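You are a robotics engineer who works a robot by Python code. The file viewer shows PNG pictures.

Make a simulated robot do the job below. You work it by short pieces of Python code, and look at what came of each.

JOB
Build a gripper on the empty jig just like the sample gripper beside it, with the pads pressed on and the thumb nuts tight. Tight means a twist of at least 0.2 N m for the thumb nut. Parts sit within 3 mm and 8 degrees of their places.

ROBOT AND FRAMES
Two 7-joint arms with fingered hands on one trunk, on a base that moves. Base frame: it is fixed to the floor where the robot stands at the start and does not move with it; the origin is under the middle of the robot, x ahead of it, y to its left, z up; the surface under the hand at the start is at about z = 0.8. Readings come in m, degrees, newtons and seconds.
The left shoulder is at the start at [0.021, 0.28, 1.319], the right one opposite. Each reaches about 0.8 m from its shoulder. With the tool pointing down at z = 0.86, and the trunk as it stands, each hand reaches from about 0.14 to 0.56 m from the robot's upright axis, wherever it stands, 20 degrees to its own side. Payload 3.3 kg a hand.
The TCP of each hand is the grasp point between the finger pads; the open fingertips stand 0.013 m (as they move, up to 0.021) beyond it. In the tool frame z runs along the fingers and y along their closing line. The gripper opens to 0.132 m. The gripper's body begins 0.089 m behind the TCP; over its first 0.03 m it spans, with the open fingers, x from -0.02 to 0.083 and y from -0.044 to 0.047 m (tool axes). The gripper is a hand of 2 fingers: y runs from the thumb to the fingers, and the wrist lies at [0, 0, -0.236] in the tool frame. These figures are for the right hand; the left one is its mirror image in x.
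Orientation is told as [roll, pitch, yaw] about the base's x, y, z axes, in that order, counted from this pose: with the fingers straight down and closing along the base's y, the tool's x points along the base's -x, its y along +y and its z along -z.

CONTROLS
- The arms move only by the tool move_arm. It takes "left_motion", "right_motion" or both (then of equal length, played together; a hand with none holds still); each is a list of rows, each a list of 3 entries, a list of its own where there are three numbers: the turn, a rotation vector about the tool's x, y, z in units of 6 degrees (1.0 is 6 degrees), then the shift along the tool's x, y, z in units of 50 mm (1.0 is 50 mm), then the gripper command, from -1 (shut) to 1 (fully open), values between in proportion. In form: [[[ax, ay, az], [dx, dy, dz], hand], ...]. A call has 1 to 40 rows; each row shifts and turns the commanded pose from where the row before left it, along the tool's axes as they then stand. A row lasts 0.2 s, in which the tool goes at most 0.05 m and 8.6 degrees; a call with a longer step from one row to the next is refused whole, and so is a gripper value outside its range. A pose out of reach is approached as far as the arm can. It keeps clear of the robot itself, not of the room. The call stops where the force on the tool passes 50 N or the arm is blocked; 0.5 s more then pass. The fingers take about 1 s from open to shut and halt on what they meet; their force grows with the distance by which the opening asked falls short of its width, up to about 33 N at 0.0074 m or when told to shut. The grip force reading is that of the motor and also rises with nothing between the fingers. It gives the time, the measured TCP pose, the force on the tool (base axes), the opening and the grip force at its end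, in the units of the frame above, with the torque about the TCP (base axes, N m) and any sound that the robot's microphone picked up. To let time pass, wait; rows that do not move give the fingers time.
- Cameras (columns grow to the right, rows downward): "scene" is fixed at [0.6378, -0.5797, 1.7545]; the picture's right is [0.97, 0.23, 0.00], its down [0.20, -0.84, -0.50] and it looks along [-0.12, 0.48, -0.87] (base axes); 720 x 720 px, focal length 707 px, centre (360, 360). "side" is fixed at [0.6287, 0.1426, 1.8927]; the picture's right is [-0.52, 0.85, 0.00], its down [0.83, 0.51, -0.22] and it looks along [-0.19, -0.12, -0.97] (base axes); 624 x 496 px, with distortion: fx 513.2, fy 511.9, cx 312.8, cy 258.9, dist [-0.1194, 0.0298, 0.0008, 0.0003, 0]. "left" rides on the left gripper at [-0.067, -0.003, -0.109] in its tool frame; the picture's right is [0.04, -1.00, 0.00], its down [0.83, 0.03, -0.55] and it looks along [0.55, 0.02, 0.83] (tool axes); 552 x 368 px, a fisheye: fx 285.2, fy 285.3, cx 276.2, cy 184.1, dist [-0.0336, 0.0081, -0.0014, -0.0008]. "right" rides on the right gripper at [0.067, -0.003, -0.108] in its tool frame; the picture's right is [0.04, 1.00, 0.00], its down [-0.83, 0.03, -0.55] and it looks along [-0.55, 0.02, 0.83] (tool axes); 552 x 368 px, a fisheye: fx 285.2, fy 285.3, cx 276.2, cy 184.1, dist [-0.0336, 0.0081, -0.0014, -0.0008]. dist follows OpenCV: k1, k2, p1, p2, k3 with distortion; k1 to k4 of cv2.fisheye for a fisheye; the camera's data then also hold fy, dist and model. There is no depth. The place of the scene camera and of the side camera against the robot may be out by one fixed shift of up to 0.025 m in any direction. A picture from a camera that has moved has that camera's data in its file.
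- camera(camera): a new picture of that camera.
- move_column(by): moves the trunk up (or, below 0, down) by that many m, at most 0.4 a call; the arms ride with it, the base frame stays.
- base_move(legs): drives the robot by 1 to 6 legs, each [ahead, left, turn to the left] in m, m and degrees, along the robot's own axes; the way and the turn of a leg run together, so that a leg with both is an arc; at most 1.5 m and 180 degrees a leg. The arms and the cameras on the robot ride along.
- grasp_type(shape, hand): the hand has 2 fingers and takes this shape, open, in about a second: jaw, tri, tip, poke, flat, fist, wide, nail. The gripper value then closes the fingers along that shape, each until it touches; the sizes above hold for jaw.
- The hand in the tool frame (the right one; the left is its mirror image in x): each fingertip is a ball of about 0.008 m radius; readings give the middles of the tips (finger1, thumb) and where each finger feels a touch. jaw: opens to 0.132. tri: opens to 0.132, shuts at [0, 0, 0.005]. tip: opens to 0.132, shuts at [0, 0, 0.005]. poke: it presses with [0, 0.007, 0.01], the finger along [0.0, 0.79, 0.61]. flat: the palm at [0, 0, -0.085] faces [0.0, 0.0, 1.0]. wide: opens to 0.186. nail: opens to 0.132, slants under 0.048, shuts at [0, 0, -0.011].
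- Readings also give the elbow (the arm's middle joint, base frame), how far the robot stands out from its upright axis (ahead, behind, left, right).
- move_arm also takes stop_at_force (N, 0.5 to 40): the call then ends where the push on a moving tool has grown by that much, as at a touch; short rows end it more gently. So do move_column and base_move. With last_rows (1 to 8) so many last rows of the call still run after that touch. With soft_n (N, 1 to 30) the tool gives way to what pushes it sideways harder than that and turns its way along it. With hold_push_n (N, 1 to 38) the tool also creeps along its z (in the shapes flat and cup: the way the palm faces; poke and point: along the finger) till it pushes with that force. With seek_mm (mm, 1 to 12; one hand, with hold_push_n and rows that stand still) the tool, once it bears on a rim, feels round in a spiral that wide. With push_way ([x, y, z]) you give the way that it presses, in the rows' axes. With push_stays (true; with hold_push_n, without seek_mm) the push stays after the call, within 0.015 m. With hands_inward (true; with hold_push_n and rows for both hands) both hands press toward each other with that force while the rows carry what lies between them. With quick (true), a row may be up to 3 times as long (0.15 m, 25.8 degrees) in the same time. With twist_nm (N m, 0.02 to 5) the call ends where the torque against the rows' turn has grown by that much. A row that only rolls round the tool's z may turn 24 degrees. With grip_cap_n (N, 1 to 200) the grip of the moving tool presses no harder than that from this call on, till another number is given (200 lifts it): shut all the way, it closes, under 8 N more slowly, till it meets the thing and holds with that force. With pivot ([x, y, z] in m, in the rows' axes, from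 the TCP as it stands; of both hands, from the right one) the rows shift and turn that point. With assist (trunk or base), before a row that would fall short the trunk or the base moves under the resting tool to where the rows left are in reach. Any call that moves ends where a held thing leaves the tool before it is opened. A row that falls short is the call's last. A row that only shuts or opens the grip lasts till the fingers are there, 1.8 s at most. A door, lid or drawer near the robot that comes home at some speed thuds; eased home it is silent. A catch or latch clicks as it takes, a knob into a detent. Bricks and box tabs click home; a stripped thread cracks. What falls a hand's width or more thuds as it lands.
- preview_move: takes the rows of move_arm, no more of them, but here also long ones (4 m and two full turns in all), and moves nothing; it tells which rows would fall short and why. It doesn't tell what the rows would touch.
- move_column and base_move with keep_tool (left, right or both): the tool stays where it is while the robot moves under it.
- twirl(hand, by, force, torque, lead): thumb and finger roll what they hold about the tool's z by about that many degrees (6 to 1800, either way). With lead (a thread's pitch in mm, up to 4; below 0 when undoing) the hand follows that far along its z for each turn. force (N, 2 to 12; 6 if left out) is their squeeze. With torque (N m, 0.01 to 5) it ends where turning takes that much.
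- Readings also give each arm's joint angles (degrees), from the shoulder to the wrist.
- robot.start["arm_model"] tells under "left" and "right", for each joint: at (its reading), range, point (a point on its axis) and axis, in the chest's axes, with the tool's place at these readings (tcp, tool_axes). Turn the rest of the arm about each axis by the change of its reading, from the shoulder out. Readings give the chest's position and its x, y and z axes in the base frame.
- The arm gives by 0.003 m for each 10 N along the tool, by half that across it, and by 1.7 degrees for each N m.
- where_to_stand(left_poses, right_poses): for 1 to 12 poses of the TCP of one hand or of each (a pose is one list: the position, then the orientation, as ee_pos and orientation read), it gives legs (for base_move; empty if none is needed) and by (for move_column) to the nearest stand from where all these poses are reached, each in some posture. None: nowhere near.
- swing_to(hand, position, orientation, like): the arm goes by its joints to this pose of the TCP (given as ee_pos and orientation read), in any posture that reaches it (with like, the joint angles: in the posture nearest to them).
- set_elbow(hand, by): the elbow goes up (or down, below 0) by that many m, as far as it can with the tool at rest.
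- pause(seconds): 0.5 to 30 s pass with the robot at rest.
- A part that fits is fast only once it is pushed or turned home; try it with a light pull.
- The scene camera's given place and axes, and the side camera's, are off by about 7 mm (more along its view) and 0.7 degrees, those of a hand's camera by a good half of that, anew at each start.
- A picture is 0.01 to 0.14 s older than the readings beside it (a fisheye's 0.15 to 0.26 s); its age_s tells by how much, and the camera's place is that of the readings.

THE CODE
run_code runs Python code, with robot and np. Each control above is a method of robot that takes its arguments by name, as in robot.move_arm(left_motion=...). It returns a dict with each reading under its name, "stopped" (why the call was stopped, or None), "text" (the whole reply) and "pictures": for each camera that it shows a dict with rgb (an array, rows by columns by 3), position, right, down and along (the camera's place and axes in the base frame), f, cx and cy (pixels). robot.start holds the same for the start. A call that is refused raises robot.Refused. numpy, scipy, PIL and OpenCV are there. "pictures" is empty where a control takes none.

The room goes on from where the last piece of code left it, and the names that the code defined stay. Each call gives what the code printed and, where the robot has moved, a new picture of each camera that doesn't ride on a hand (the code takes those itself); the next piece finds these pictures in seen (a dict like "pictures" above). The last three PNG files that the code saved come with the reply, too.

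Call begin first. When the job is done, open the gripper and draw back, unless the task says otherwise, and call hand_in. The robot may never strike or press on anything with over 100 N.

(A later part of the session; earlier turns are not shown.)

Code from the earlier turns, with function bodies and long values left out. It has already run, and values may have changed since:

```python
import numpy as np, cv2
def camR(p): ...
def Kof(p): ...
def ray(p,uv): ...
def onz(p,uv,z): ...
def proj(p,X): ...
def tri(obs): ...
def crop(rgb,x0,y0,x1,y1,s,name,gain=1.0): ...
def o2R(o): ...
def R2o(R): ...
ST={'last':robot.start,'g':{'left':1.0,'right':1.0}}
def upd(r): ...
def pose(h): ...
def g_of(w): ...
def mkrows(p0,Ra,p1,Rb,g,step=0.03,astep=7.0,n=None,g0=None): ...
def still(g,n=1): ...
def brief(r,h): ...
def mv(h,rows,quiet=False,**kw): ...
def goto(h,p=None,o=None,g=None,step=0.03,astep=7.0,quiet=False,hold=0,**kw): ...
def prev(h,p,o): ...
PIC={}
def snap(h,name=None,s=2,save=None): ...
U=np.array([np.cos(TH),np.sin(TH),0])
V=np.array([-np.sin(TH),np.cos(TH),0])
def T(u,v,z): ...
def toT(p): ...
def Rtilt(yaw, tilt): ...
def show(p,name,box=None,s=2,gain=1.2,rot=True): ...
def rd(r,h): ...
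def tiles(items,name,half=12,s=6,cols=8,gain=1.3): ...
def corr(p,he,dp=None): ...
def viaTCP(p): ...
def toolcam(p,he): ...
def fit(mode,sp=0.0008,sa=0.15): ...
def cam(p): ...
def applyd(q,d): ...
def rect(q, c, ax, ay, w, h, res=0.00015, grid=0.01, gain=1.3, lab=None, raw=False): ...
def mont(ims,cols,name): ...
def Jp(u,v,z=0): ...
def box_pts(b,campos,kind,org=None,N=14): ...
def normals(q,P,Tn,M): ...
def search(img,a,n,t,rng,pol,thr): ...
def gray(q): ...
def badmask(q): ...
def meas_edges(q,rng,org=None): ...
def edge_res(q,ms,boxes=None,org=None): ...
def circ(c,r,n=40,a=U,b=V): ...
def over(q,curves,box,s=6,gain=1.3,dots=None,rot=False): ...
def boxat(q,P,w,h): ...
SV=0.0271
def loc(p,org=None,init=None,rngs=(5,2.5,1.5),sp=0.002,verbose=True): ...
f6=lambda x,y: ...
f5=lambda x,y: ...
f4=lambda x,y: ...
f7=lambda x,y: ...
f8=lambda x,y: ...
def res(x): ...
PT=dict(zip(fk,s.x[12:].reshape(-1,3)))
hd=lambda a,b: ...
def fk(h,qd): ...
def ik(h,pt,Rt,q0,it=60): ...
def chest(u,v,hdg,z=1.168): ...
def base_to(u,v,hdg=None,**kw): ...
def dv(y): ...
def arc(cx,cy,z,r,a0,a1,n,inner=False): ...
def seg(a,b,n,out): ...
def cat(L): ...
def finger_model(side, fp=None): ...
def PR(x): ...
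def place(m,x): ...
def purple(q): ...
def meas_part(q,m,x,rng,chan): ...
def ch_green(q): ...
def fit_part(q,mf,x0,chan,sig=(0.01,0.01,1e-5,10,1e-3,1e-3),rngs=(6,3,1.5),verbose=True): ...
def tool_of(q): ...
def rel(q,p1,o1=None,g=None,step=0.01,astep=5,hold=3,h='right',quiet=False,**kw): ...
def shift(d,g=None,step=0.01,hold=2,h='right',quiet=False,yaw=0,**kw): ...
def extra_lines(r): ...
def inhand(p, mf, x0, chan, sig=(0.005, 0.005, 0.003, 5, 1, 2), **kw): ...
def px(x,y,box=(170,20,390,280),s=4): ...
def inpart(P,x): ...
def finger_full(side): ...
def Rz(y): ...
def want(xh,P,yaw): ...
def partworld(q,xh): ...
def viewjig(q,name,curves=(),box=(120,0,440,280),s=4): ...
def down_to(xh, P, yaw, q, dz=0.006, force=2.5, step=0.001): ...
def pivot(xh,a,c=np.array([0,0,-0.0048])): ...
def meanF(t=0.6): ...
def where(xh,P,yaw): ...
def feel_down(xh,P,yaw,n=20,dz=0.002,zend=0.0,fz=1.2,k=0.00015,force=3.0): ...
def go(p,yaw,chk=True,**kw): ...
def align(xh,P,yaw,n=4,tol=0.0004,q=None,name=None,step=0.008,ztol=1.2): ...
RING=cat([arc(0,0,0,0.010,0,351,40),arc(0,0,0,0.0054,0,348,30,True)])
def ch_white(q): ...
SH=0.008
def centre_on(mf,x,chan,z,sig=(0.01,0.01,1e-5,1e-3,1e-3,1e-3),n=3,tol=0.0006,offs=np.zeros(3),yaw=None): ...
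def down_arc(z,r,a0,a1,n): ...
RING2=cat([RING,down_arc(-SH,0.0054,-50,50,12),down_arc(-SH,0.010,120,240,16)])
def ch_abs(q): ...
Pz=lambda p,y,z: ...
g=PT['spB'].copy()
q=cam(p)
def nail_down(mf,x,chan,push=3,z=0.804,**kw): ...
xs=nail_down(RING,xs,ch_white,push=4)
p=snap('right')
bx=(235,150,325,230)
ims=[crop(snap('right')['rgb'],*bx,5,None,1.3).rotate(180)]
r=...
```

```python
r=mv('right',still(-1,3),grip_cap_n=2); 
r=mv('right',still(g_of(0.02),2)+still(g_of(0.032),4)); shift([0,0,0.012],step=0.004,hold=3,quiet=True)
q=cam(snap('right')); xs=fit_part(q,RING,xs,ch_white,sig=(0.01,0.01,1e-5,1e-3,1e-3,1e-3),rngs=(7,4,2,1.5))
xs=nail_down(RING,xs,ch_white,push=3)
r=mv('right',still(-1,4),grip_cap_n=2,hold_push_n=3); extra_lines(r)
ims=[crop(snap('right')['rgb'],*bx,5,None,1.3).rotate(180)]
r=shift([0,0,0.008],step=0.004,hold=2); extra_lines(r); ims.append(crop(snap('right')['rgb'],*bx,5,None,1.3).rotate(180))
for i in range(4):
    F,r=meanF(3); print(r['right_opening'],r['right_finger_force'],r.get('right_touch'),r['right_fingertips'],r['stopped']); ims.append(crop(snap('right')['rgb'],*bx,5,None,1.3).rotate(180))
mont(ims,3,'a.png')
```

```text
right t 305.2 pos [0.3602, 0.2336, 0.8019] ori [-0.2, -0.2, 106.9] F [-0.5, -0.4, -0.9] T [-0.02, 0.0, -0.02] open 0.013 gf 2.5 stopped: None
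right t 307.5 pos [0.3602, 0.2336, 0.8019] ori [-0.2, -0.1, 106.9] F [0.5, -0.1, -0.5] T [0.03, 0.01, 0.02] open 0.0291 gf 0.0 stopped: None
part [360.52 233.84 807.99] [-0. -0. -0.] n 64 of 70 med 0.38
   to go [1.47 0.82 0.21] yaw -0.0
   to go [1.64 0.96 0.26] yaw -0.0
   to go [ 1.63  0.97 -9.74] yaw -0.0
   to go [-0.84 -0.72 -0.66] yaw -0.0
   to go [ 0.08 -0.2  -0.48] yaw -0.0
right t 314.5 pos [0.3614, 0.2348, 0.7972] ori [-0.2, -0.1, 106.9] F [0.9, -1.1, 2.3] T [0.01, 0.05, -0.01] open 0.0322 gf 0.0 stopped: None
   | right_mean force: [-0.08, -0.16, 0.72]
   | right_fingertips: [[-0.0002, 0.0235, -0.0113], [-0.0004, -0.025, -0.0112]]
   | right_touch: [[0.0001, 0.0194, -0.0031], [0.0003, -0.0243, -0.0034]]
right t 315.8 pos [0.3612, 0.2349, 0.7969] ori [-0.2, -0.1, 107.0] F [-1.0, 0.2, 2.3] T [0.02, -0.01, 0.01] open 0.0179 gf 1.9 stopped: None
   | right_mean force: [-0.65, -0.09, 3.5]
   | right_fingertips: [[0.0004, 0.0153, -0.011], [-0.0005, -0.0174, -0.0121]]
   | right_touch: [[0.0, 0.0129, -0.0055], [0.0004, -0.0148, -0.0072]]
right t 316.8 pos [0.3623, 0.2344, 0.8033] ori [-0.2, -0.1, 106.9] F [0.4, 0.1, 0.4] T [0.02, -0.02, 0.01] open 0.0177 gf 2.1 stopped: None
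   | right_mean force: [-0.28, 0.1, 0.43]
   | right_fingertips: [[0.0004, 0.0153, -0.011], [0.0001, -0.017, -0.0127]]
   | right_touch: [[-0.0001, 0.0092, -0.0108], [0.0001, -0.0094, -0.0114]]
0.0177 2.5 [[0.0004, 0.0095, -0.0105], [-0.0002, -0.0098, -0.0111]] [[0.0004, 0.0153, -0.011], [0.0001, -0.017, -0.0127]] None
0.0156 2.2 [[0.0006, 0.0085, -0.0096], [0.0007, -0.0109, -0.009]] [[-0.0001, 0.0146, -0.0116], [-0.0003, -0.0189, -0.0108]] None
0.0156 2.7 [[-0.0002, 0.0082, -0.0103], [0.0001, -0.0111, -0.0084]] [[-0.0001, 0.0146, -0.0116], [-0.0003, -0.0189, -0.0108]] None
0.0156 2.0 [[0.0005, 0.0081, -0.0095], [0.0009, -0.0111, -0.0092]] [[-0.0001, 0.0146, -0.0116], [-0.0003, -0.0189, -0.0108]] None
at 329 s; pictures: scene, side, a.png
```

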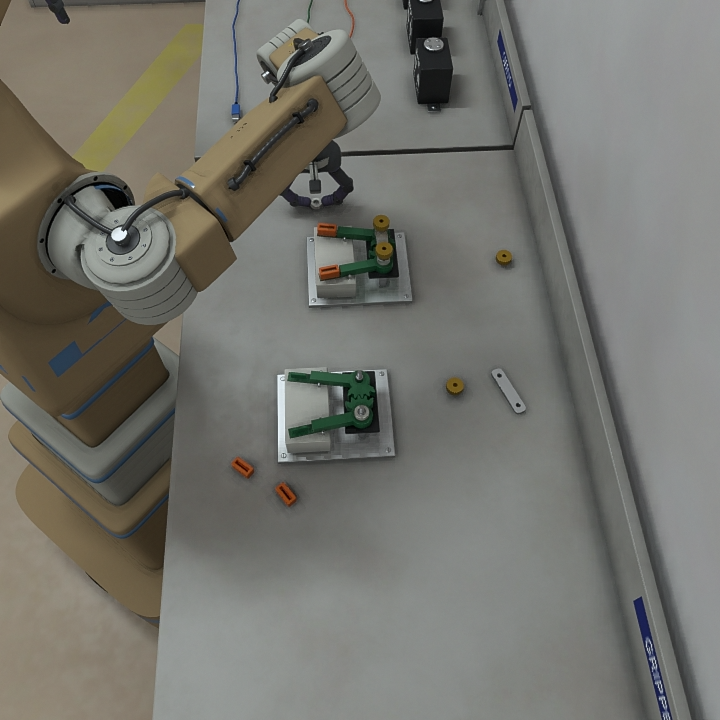

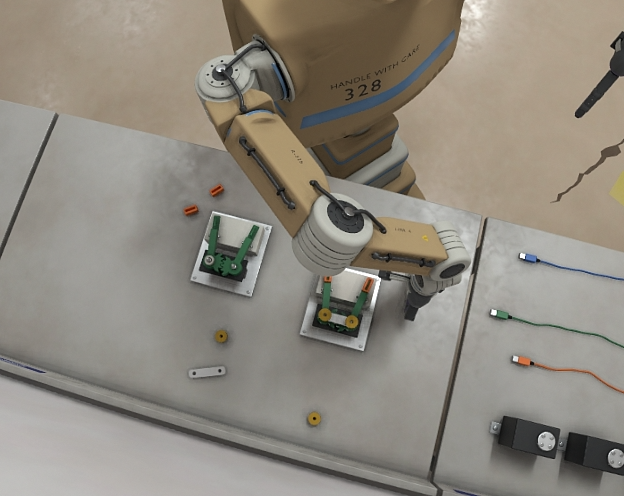

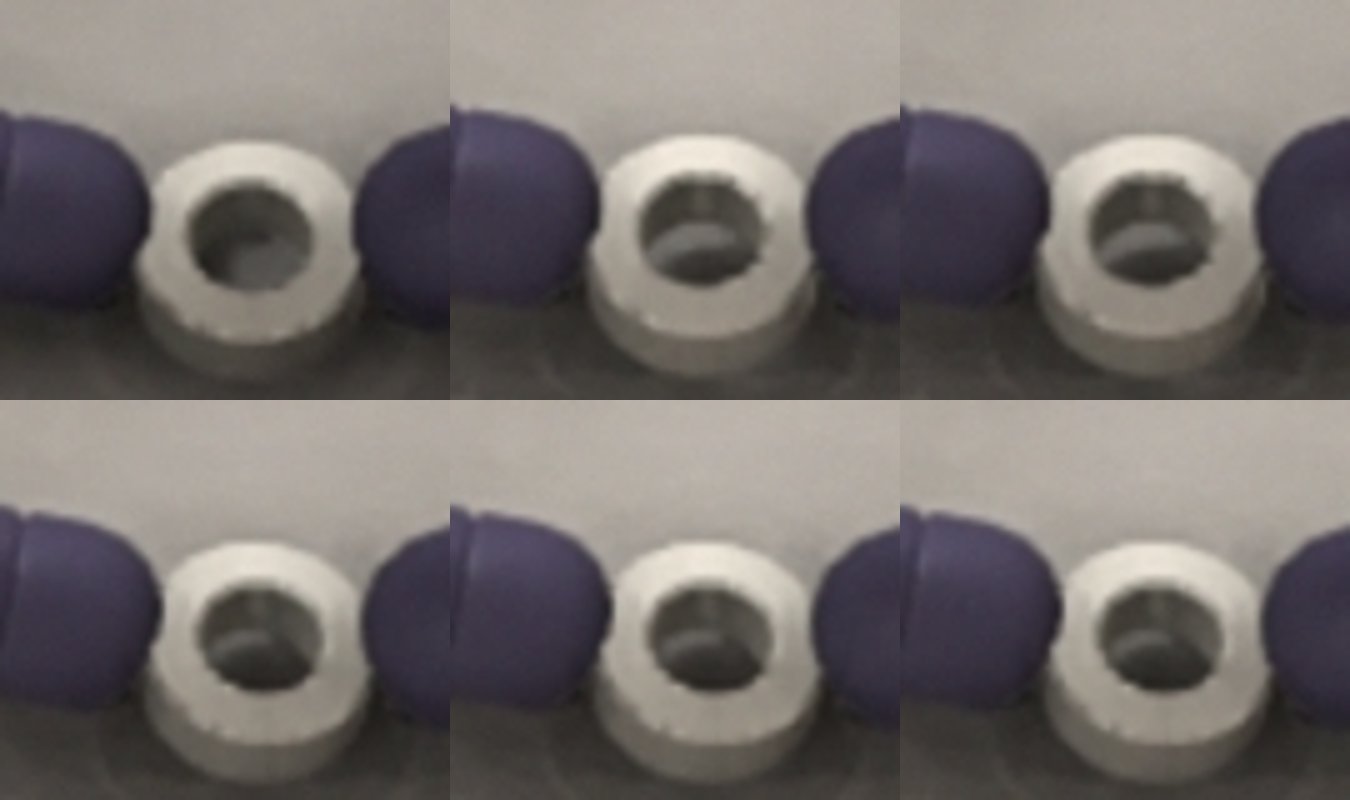

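```python
def prevpath(pts,yaw):
    p0,Ra=pose('right'); rows=[]
    for p in pts:
        Rb=o2R([0,0,yaw]); rows+=mkrows(p0,Ra,p,Rb,ST['g']['right'],0.045,8); p0,Ra=np.array(p),Rb
    return robot.preview_move(right_motion=rows[:40])['text'].split('\n')[0]
zc=0.808
path=[T(0.30,0.10,zc),T(0.30,-0.06,zc),T(0.33,-0.13,zc),T(0.42,-0.14,zc)]
print(prevpath(path,107))
path2=[T(0.30,0.10,zc),T(0.305,0.0,zc)]
print(prevpath(path2,107))
```

```text
right hand would fall short: row 9 (row 9: joint 3, 4 at its end (1 is at the shoulder); short by 0.027 m and 0.0 degrees; another posture of the arm reaches the last pose; with assist the robot looks for a place from which the rows are in reach)
every row is in reach
at 329 s; pictures: scene, side
```

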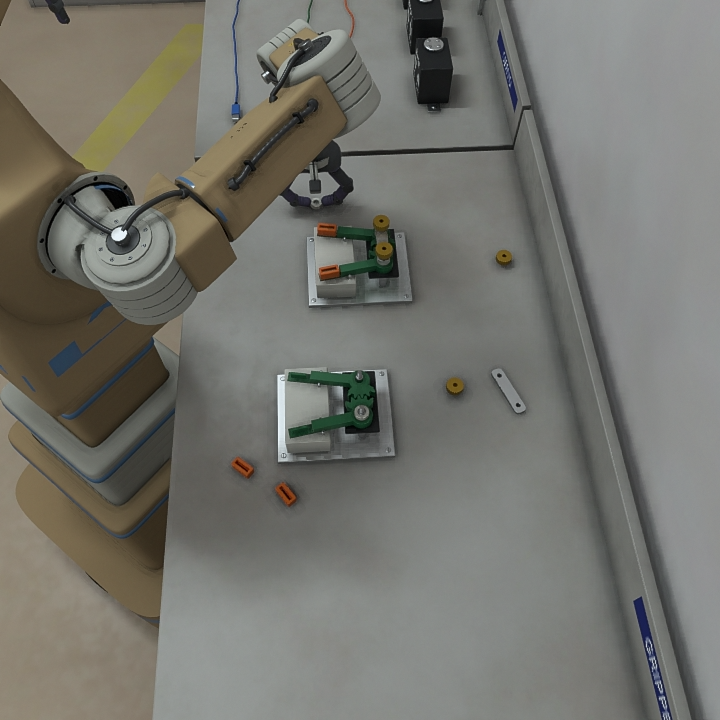

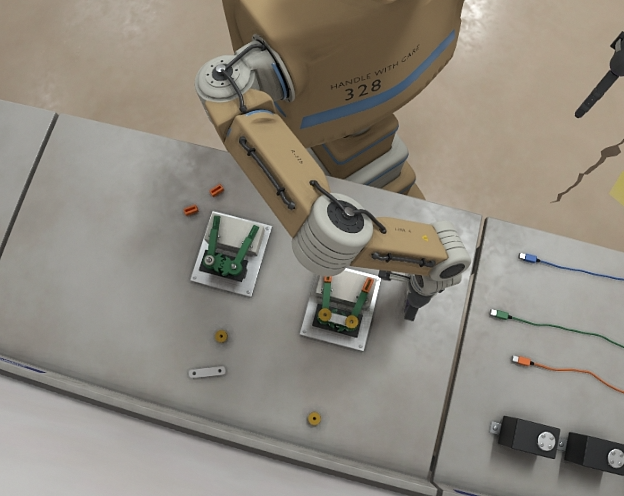

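```python
zc=0.813
r=go(T(0.40,0.118,zc),107,step=0.01,quiet=True)
r=go(T(0.295,0.10,zc),107,step=0.02,quiet=True); print(r['right_opening'],r['right_finger_force'])
r=go(T(0.295,0.03,zc),107,step=0.02,quiet=True); print(r['right_opening'],r['right_finger_force'])
assert r['right_opening']>0.012
r=base_to(0.018,-0.29); brief(r,'right'); print(toT(r['right_ee_pos']))
p=snap('right'); show(p,'a.png')
```

```text
joints [102.6, 5.2, -122.5, 81.0, -60.0, 15.3, 35.3]
   joints [101.0, -1.1, -114.8, 94.9, -64.2, 6.9, 54.1]
0.0156 2.1
   joints [101.5, 7.2, -114.8, 115.3, -64.5, -1.3, 63.8]
0.0156 1.7
base [ 0.0126 -0.2835] 65.4 stopped None
right t 334.5 pos [0.3191, -0.0419, 0.813] ori [-0.3, 0.1, 107.4] F [-0.3, 0.7, -0.2] T [-0.02, 0.01, 0.0] open 0.0156 gf 1.8 stopped: None
[ 0.2929 -0.1334  0.813 ]
at 335 s; pictures: scene, side, a.png
```

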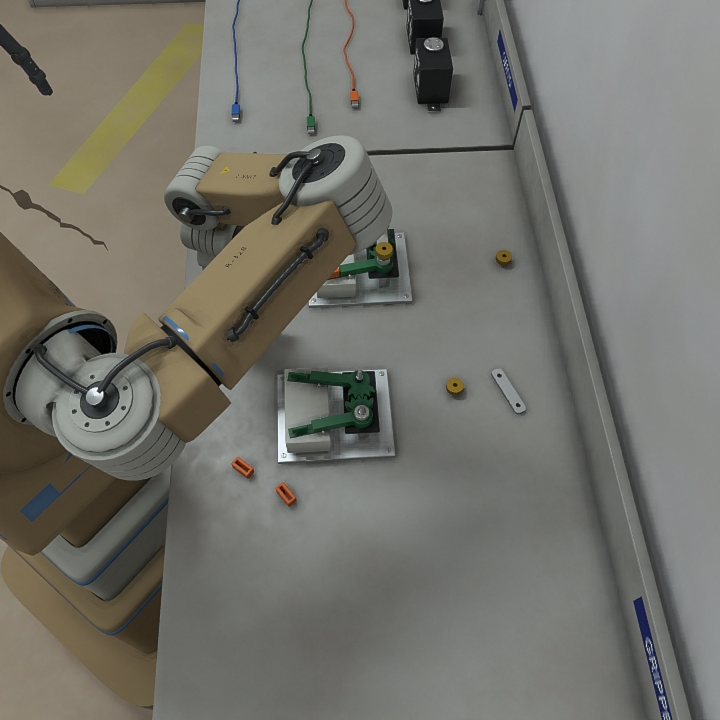

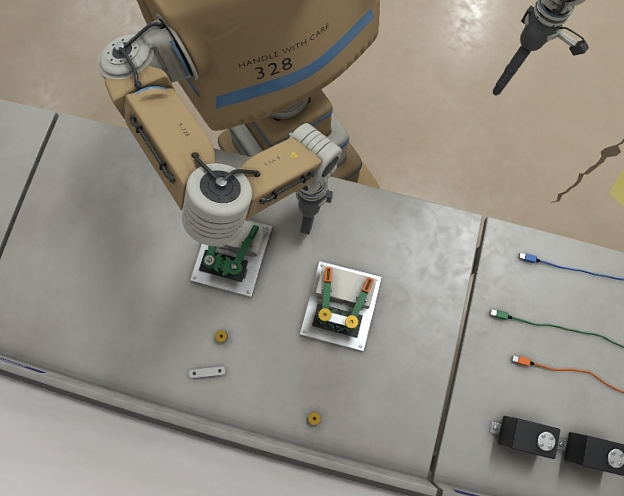

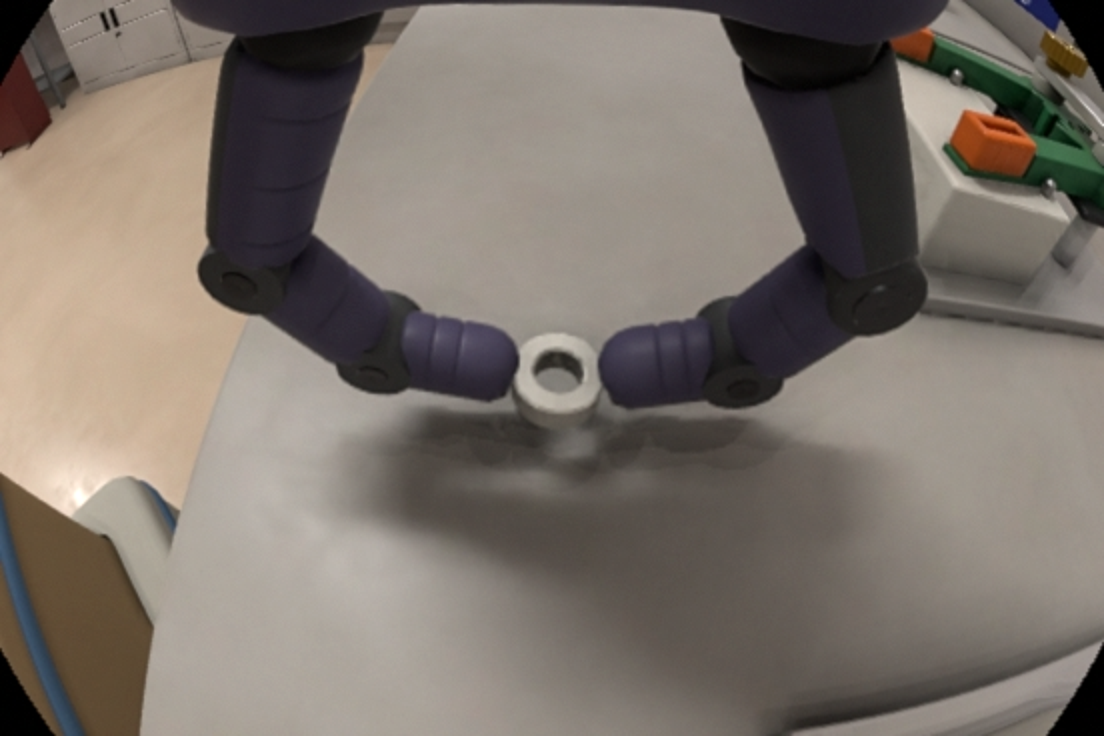

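```python
print(prevpath([T(0.44,-0.165,0.83),T(0.455,-0.19,0.895),Jp(0,SV,0.048),Jp(0,SV,0.012)],107))
r=go(T(0.44,-0.165,0.825),107,step=0.02,quiet=True)
r=go(T(0.455,-0.19,0.893),107,step=0.015,quiet=True); assert r['right_opening']>0.012
r=go(Jp(0,SV,0.047),107,step=0.015,hold=3); assert r['right_opening']>0.012
p=snap('right','sb5'); q=loc(p,rngs=(8,4,2.5,1.5),sp=0.004)
x2,qh=inhand(p,RING2,[0.0007,-0.002,0.009,0,4,-1],ch_abs,sig=(0.005,0.005,0.0003,1e-3,10,10),rngs=(4,3,2,1.5))
xh=x2.copy(); xh[4:]*=0.6
q=align(xh,Jp(0,SV,0.047),107,q=q,n=2,tol=0.0008)
x2,qh=inhand(q,RING2,x2,ch_abs,sig=(0.005,0.005,0.0003,1e-3,10,10),rngs=(3,2,1.5))
mont([over(qh,[place(RING2,x2)[0]],(235,135,325,235),7,rot=True,gain=1.3),over(q,[(circ(Jp(0,SV,0.0365),0.002,16),1)],(235,135,325,235),7,rot=True,gain=1.3)],2,'a.png')
```

```text
every row is in reach
   joints [106.4, 29.5, -122.0, 108.9, -62.8, 4.0, 35.4]
   joints [116.3, 37.0, -119.1, 114.9, -69.1, 11.8, 33.6]
right t 339.7 pos [0.5193, -0.111, 0.8921] ori [-0.2, 0.4, 107.0] F [-1.0, 0.5, -0.3] T [-0.01, 0.0, -0.05] open 0.015 gf 2.0 stopped: None
   joints [121.1, 49.0, -122.9, 127.2, -71.1, 8.9, 32.7]
loc d mm [ 0.42 -0.65 -0.45] deg [ 0.35 -0.04 -0.02] n 82 inl 76 med 0.19
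part [ 0.8  -1.26  7.21] [-0.    2.76 -2.9 ] n 80 of 98 med 0.26
   err u,v,z mm [ 0.43 -2.36  7.49] yaw,roll,pitch 0.04 [ 1.34 -1.67]
   err u,v,z mm [-0.26  1.22 -0.05] yaw,roll,pitch -0.05 [0.18 0.06]
   err u,v,z mm [0.35 0.36 0.67] yaw,roll,pitch 0.01 [0.25 0.09]
part [ 0.88 -1.27  6.99] [-0.    3.01 -3.14] n 82 of 98 med 0.27
at 342 s; pictures: scene, side, a.png
```

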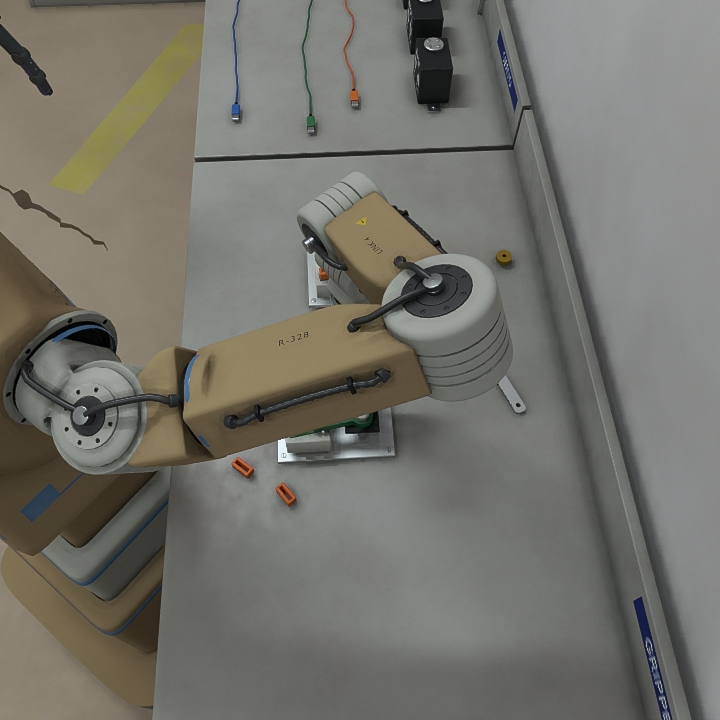

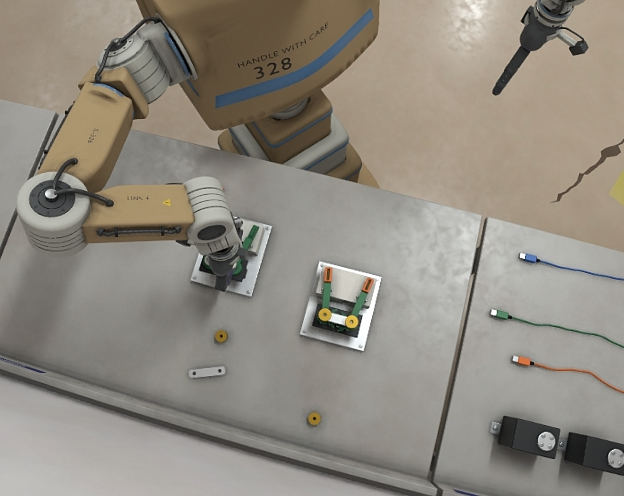

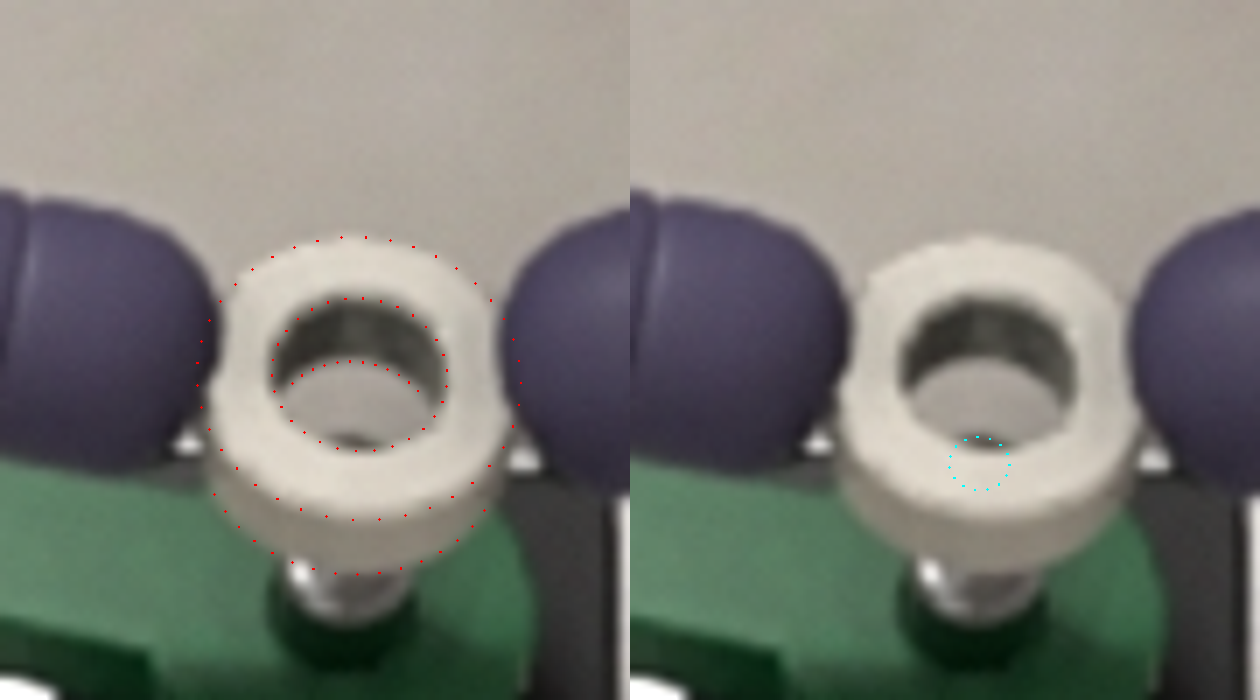

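```python
r=shift([0,0,-0.0155],step=0.0025,hold=2,stop_at_force=2.0)
q,e,dy=where(xh,Jp(0,SV,0.022),107); print(e)
x2,qh=inhand(q,RING2,x2,ch_abs,sig=(0.005,0.005,0.0003,1e-3,10,10),rngs=(3,2,1.5))
over(q,[(circ(Jp(0,SV,0.0365),0.002,16),1)],(235,135,325,235),9,rot=True,gain=1.3).save('a.png')
```

```text
right t 343.9 pos [0.5178, -0.1073, 0.8695] ori [-1.3, 1.8, 106.9] F [0.1, -0.4, -0.8] T [0.02, -0.04, 0.01] open 0.015 gf 2.2 stopped: None
[-0.6813  1.3517  9.3677]
part [ 0.77 -1.32  7.18] [-0.    4.2  -1.49] n 82 of 98 med 0.21
at 344 s; pictures: scene, side, a.png
```

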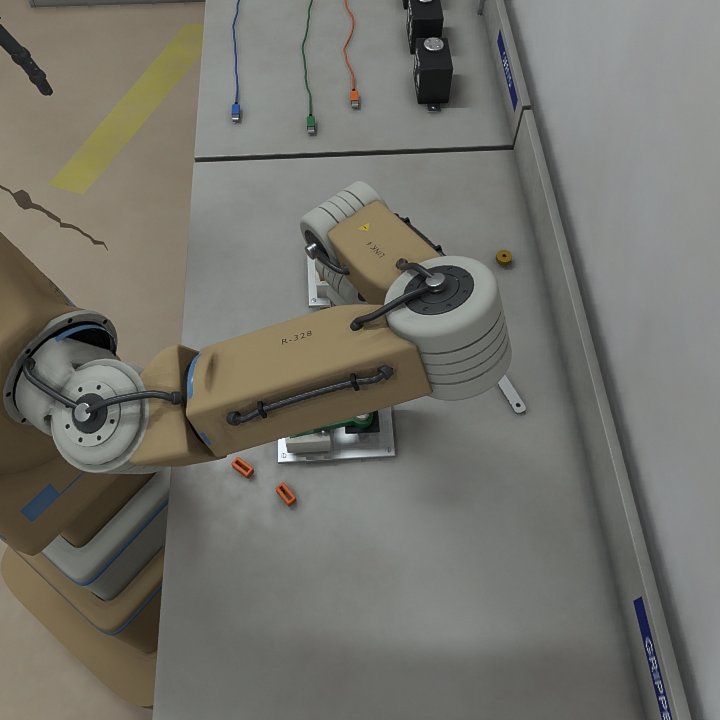

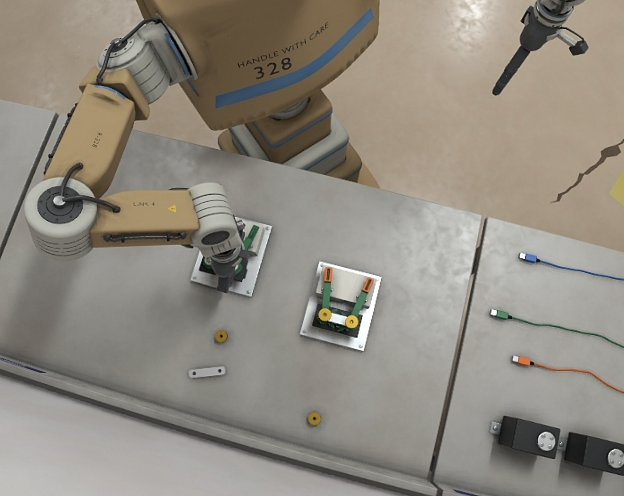

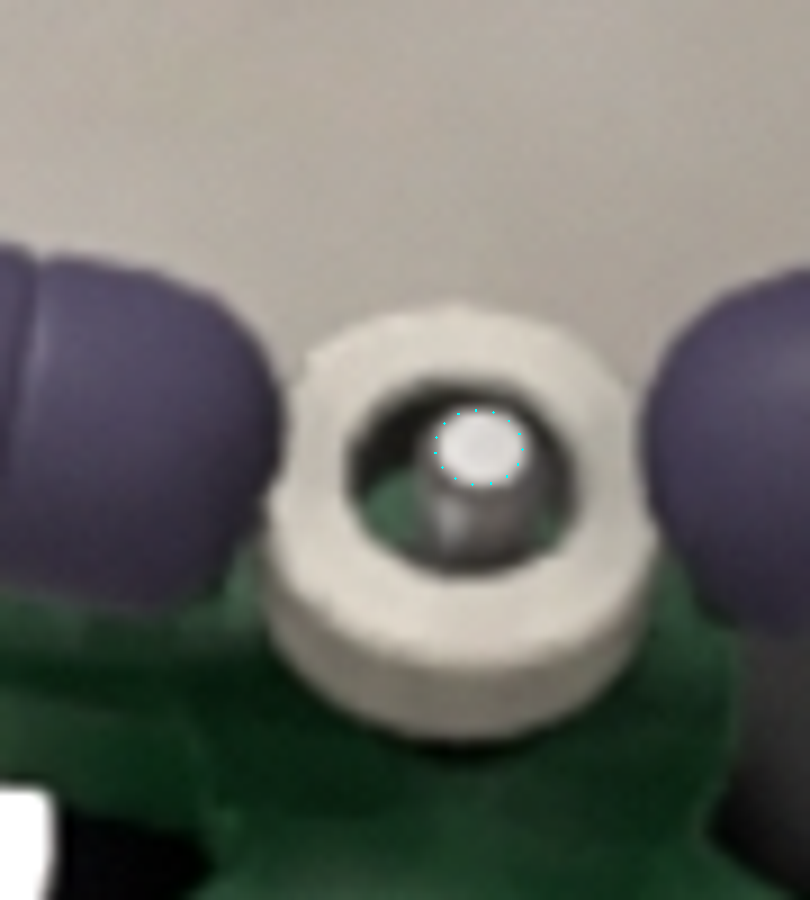

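```python
r=shift(0.0006*U-0.0009*V,hold=2,quiet=True); q,e,dy=where(xh,Jp(0,SV,0.022),107); print(e)
r=shift(np.r_[(-0.5*(e[0]*U+e[1]*V)/1000)[:2],-0.006],step=0.001,hold=2,stop_at_force=1.5); q,e,dy=where(xh,Jp(0,SV,0.022),107); print(e)
a=over(q,[],(235,135,325,235),7,rot=True,gain=1.3)
r=mv('right',still(g_of(0.022),2)+still(g_of(0.03),3),grip_cap_n=200)
shift([0,0,0.035],step=0.006,hold=2,quiet=True)
go(Jp(0,-0.005,0.06),107,hold=4)
p=snap('right','sb6'); q=loc(p,init=ST['d'],sp=0.004)
mont([a,over(q,[(circ(Jp(0,s_*SV,0.022),0.01,36),1) for s_ in (-1,1)],boxat(q,Jp(0,0,0.02),90,140),7,rot=True)],2,'a.png')
```

```text
[-0.0309  0.3252 10.2796]
right t 346.6 pos [0.5197, -0.1082, 0.8644] ori [-1.3, 1.8, 106.9] F [1.0, 0.3, -0.1] T [-0.01, 0.01, -0.02] open 0.0162 gf 1.8 stopped: None
[0.0866 0.2003 4.4519]
right t 348.6 pos [0.5197, -0.1082, 0.8644] ori [-1.3, 1.8, 106.9] F [-1.1, 0.0, 0.9] T [-0.01, -0.01, 0.0] open 0.0277 gf 0.0 stopped: None
right t 351.6 pos [0.5259, -0.1384, 0.9028] ori [0.1, -0.1, 107.1] F [-0.3, 1.1, -0.3] T [-0.01, 0.03, 0.0] open 0.0277 gf 0.0 stopped: None
   joints [126.2, 55.3, -124.1, 133.0, -73.4, 10.2, 32.0]
loc d mm [ 0.19 -0.06 -0.35] deg [ 0.03 -0.01 -0.07] n 66 inl 64 med 0.09
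at 352 s; pictures: scene, side, a.png
```

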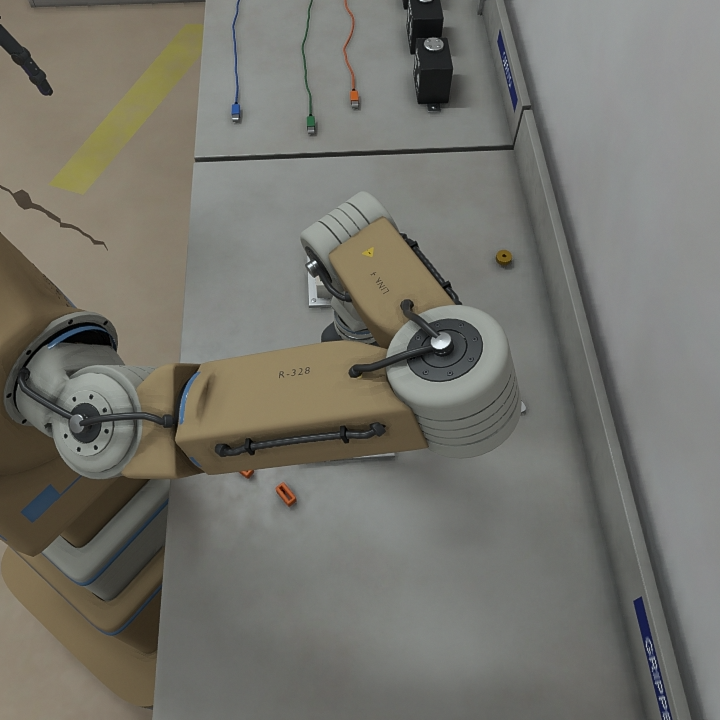

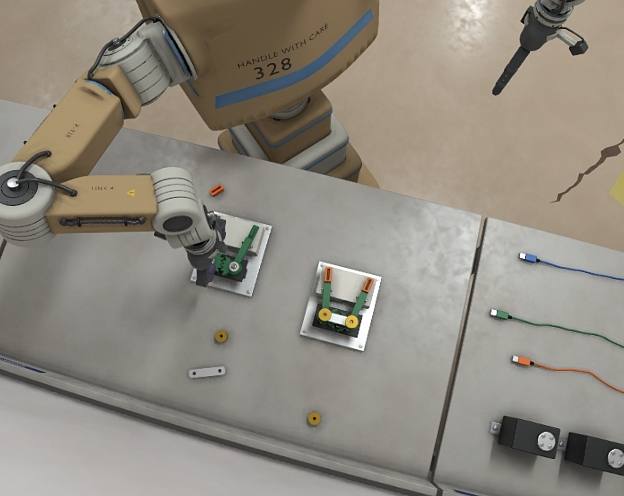

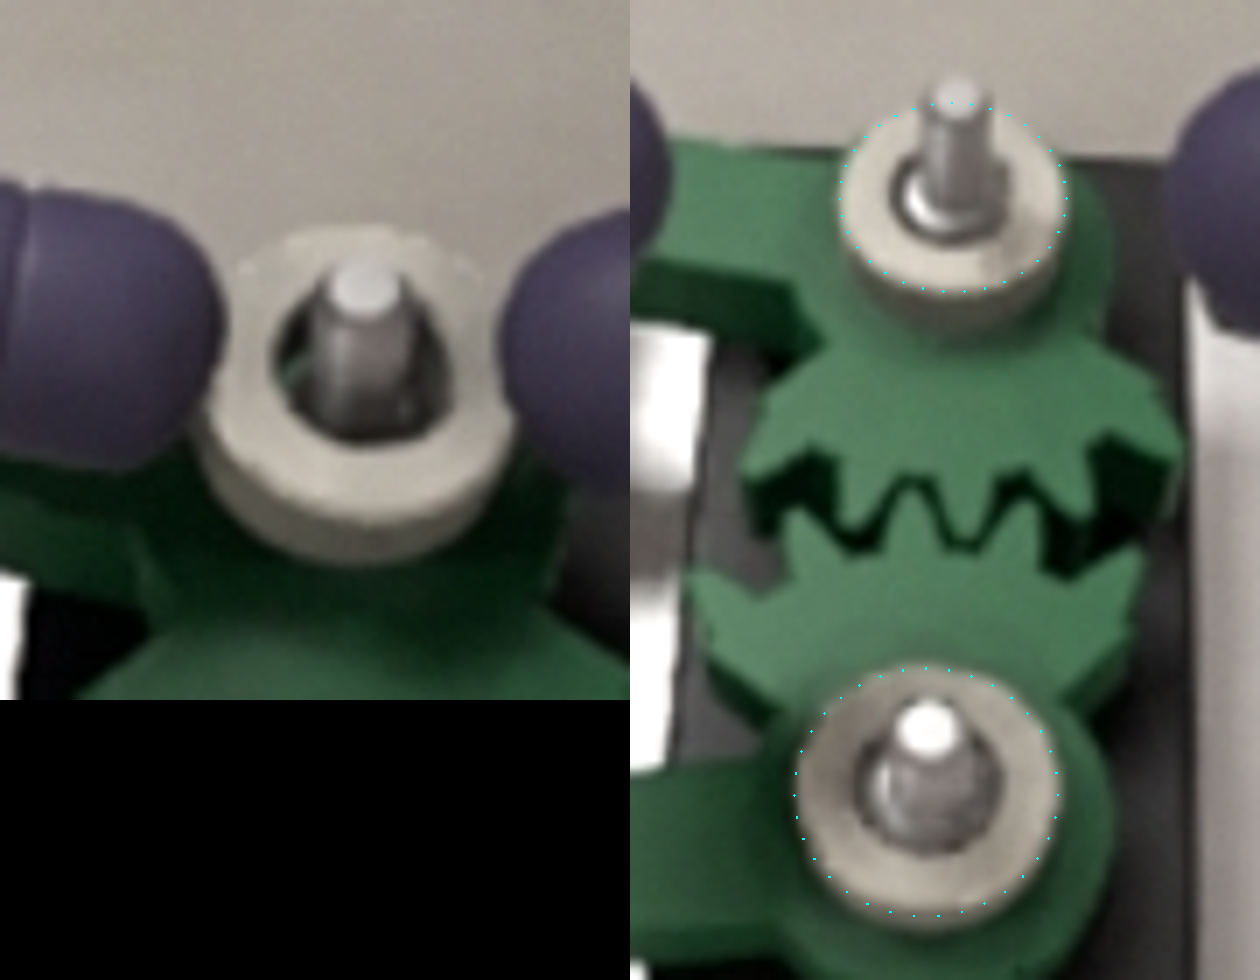

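```python
lc=(PT['lh1']+PT['lh2'])/2
print(prevpath([np.r_[lc[:2],0.90],np.r_[lc[:2],0.797]],128.5))
go(np.r_[lc[:2],0.90],128.5,quiet=True)
go(np.r_[lc[:2],0.84],128.5,step=0.015,hold=4)
p=snap('right','l0'); q=cam(p); show(p,'a.png')
rect(q,np.r_[lc[:2],0.804],dv(128.5),-dv(218.5),0.10,0.04,0.00009,grid=0.005).save('b.png')
rect(cam(PIC['sa0']),np.r_[lc[:2],0.804],dv(128.5),-dv(218.5),0.10,0.04,0.00009,grid=0.005).save('c.png')
```

```text
every row is in reach
   joints [114.6, 39.9, -136.9, 59.2, -70.7, 30.6, -45.5]
right t 356.1 pos [0.731, -0.0438, 0.8413] ori [0.0, 0.1, 128.4] F [-0.3, -0.1, -0.7] T [0.01, 0.03, 0.01] open 0.0279 gf 0.1 stopped: None
   joints [105.4, 40.2, -132.7, 56.5, -66.0, 26.7, -44.7]
at 356 s; pictures: scene, side, a.png, b.png, c.png
```

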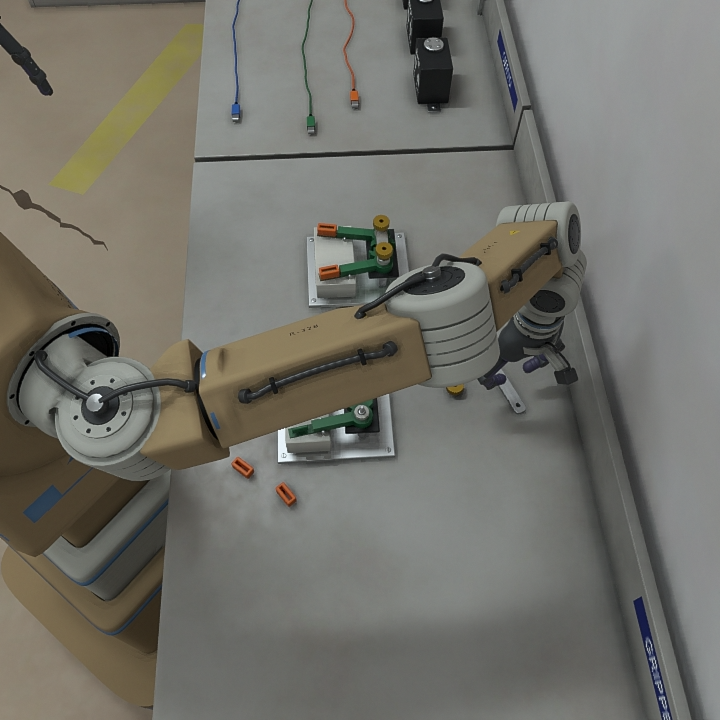

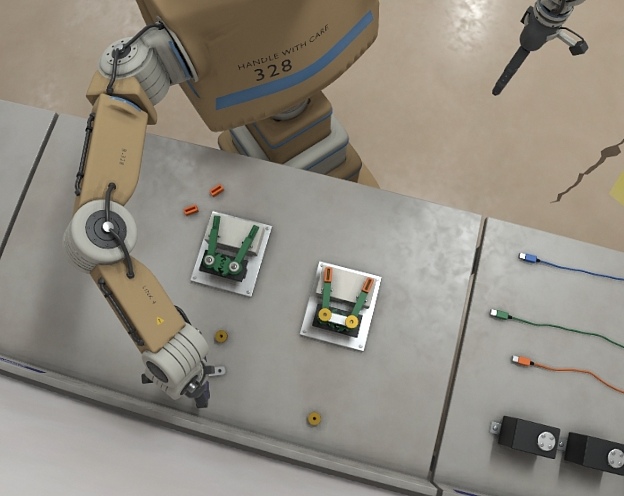

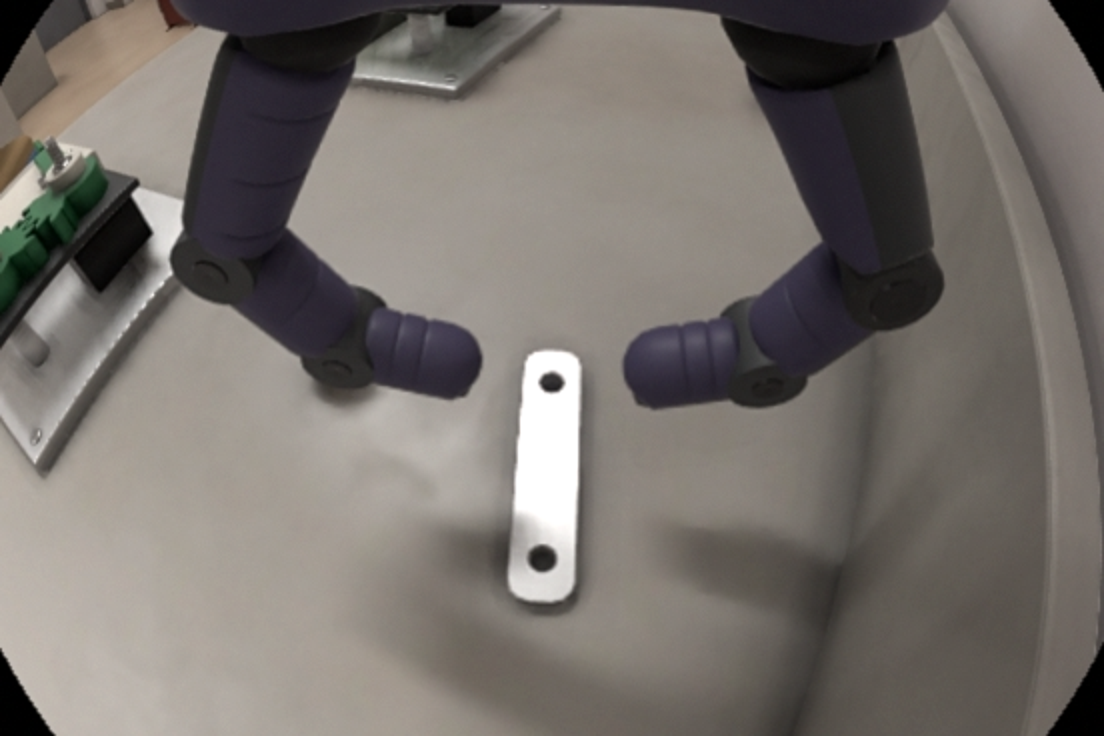

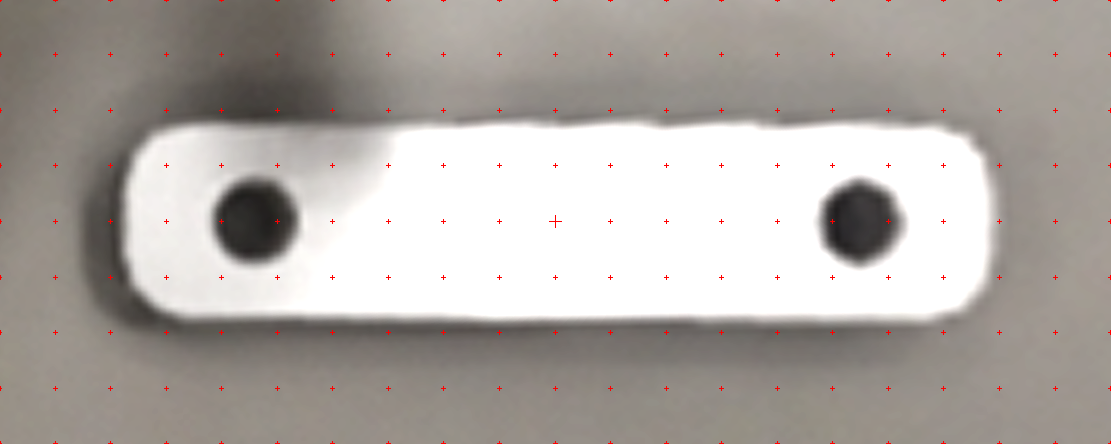

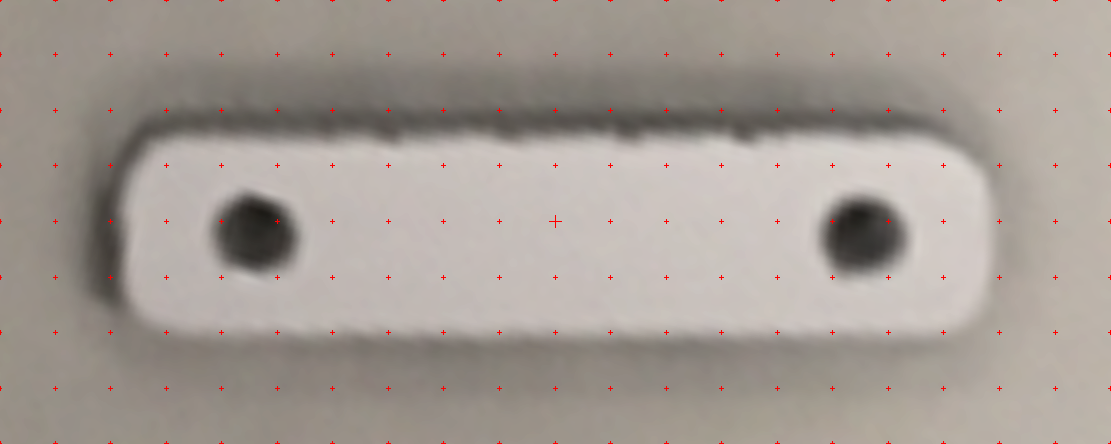

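```python
LK=cat([arc(-SV,0,0,0.0038,0,340,18,True),arc(SV,0,0,0.0038,0,340,18,True),seg((-0.031,0.0088,0),(0.031,0.0088,0),20,(0,1,0)),seg((-0.031,-0.0088,0),(0.031,-0.0088,0),20,(0,-1,0)),seg((0.039,-0.003,0),(0.039,0.003,0),4,(1,0,0)),seg((-0.039,-0.003,0),(-0.039,0.003,0),4,(-1,0,0))])
xl=fit_part(q,LK,np.r_[lc[:2],0.804,128.5,0,0],ch_white,sig=(0.01,0.01,0.003,10,1e-3,1e-3),rngs=(3,2,1.5))
xl[2]=0.8045
mv('right',still(g_of(0.031),4),quiet=True)
xl=nail_down(LK,xl,ch_white,push=3,sig=(0.01,0.01,1e-5,10,1e-3,1e-3),yaw=0)
xr,qr=inhand(snap('right','l1_'),LK,[0,0,0.007,0,0,0],ch_white,sig=(0.005,0.005,0.003,5,1e-3,1e-3))
r=mv('right',still(-1,4),grip_cap_n=5,hold_push_n=3); extra_lines(r)
bx=(235,100,325,270); ims=[crop(snap('right')['rgb'],*bx,4,None,1.1).rotate(180)]
r=shift([0,0,0.008],step=0.004,hold=2); extra_lines(r); ims.append(crop(snap('right')['rgb'],*bx,4,None,1.1).rotate(180))
for i in range(2):
    F,r=meanF(3); print(r['right_opening'],r['right_finger_force'],r.get('right_touch'),r['right_fingertips'],r['stopped']); ims.append(crop(snap('right')['rgb'],*bx,4,None,1.1).rotate(180))
mont(ims,4,'a.png')
```

```text
part [730.83 -45.29 803.61] [128.41  -0.    -0.  ] n 80 of 84 med 0.19
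   to go [ -0.31  -2.22 -27.12] yaw 128.4
   to go [ 0.08 -0.13 -1.91] yaw 128.5
   to go [  0.08  -0.13 -11.91] yaw 128.5
   to go [1.5  1.1  1.21] yaw 128.4
   to go [ 0.09 -1.02  0.17] yaw 128.5
   to go [-0.22 -0.07  0.29] yaw 128.4
right t 365.1 pos [0.7319, -0.0455, 0.7968] ori [0.0, -0.3, 128.4] F [1.1, -1.5, 3.7] T [0.0, 0.0, 0.0] open 0.0314 gf 0.0 stopped: None
   | right_mean force: [0.26, -0.34, 1.08]
   | right_fingertips: [[-0.0001, 0.0233, -0.0107], [-0.0005, -0.0231, -0.0118]]
   | right_touch: [[0.0022, 0.0187, -0.0028], [-0.0003, -0.0243, -0.0033]]
part [-0.4   0.52  7.98] [-0.01 -0.   -0.  ] n 82 of 84 med 0.28
right t 366.4 pos [0.7318, -0.0453, 0.7963] ori [0.0, -0.4, 128.4] F [-0.2, -0.2, 2.0] T [-0.01, -0.01, 0.07] open 0.0149 gf 5.4 stopped: None
   | right_mean force: [0.21, -0.23, 2.81]
   | right_fingertips: [[-0.0007, 0.0132, -0.0119], [0.0002, -0.0171, -0.0115]]
   | right_touch: [[0.0007, 0.0086, -0.0079], [0.0001, -0.0117, -0.008]]
right t 367.4 pos [0.7326, -0.0453, 0.8032] ori [-0.1, -0.3, 128.6] F [-0.6, -0.9, -0.8] T [0.01, -0.01, 0.0] open 0.0131 gf 5.0 stopped: None
   | right_mean force: [0.21, -0.03, -0.45]
   | right_fingertips: [[0.0001, 0.013, -0.0107], [0.0001, -0.0159, -0.0126]]
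   | right_touch: [[0.0001, 0.0068, -0.0049], [0.0004, -0.0106, -0.0051]]
0.0131 4.5 [[0.0006, 0.0074, -0.0047], [0.0002, -0.011, -0.0047]] [[0.0001, 0.013, -0.0107], [0.0001, -0.0159, -0.0126]] None
0.0131 5.2 [[0.0, 0.0071, -0.0046], [-0.0003, -0.011, -0.0048]] [[0.0001, 0.013, -0.0107], [0.0001, -0.0159, -0.0126]] None
at 373 s; pictures: scene, side, a.png
```

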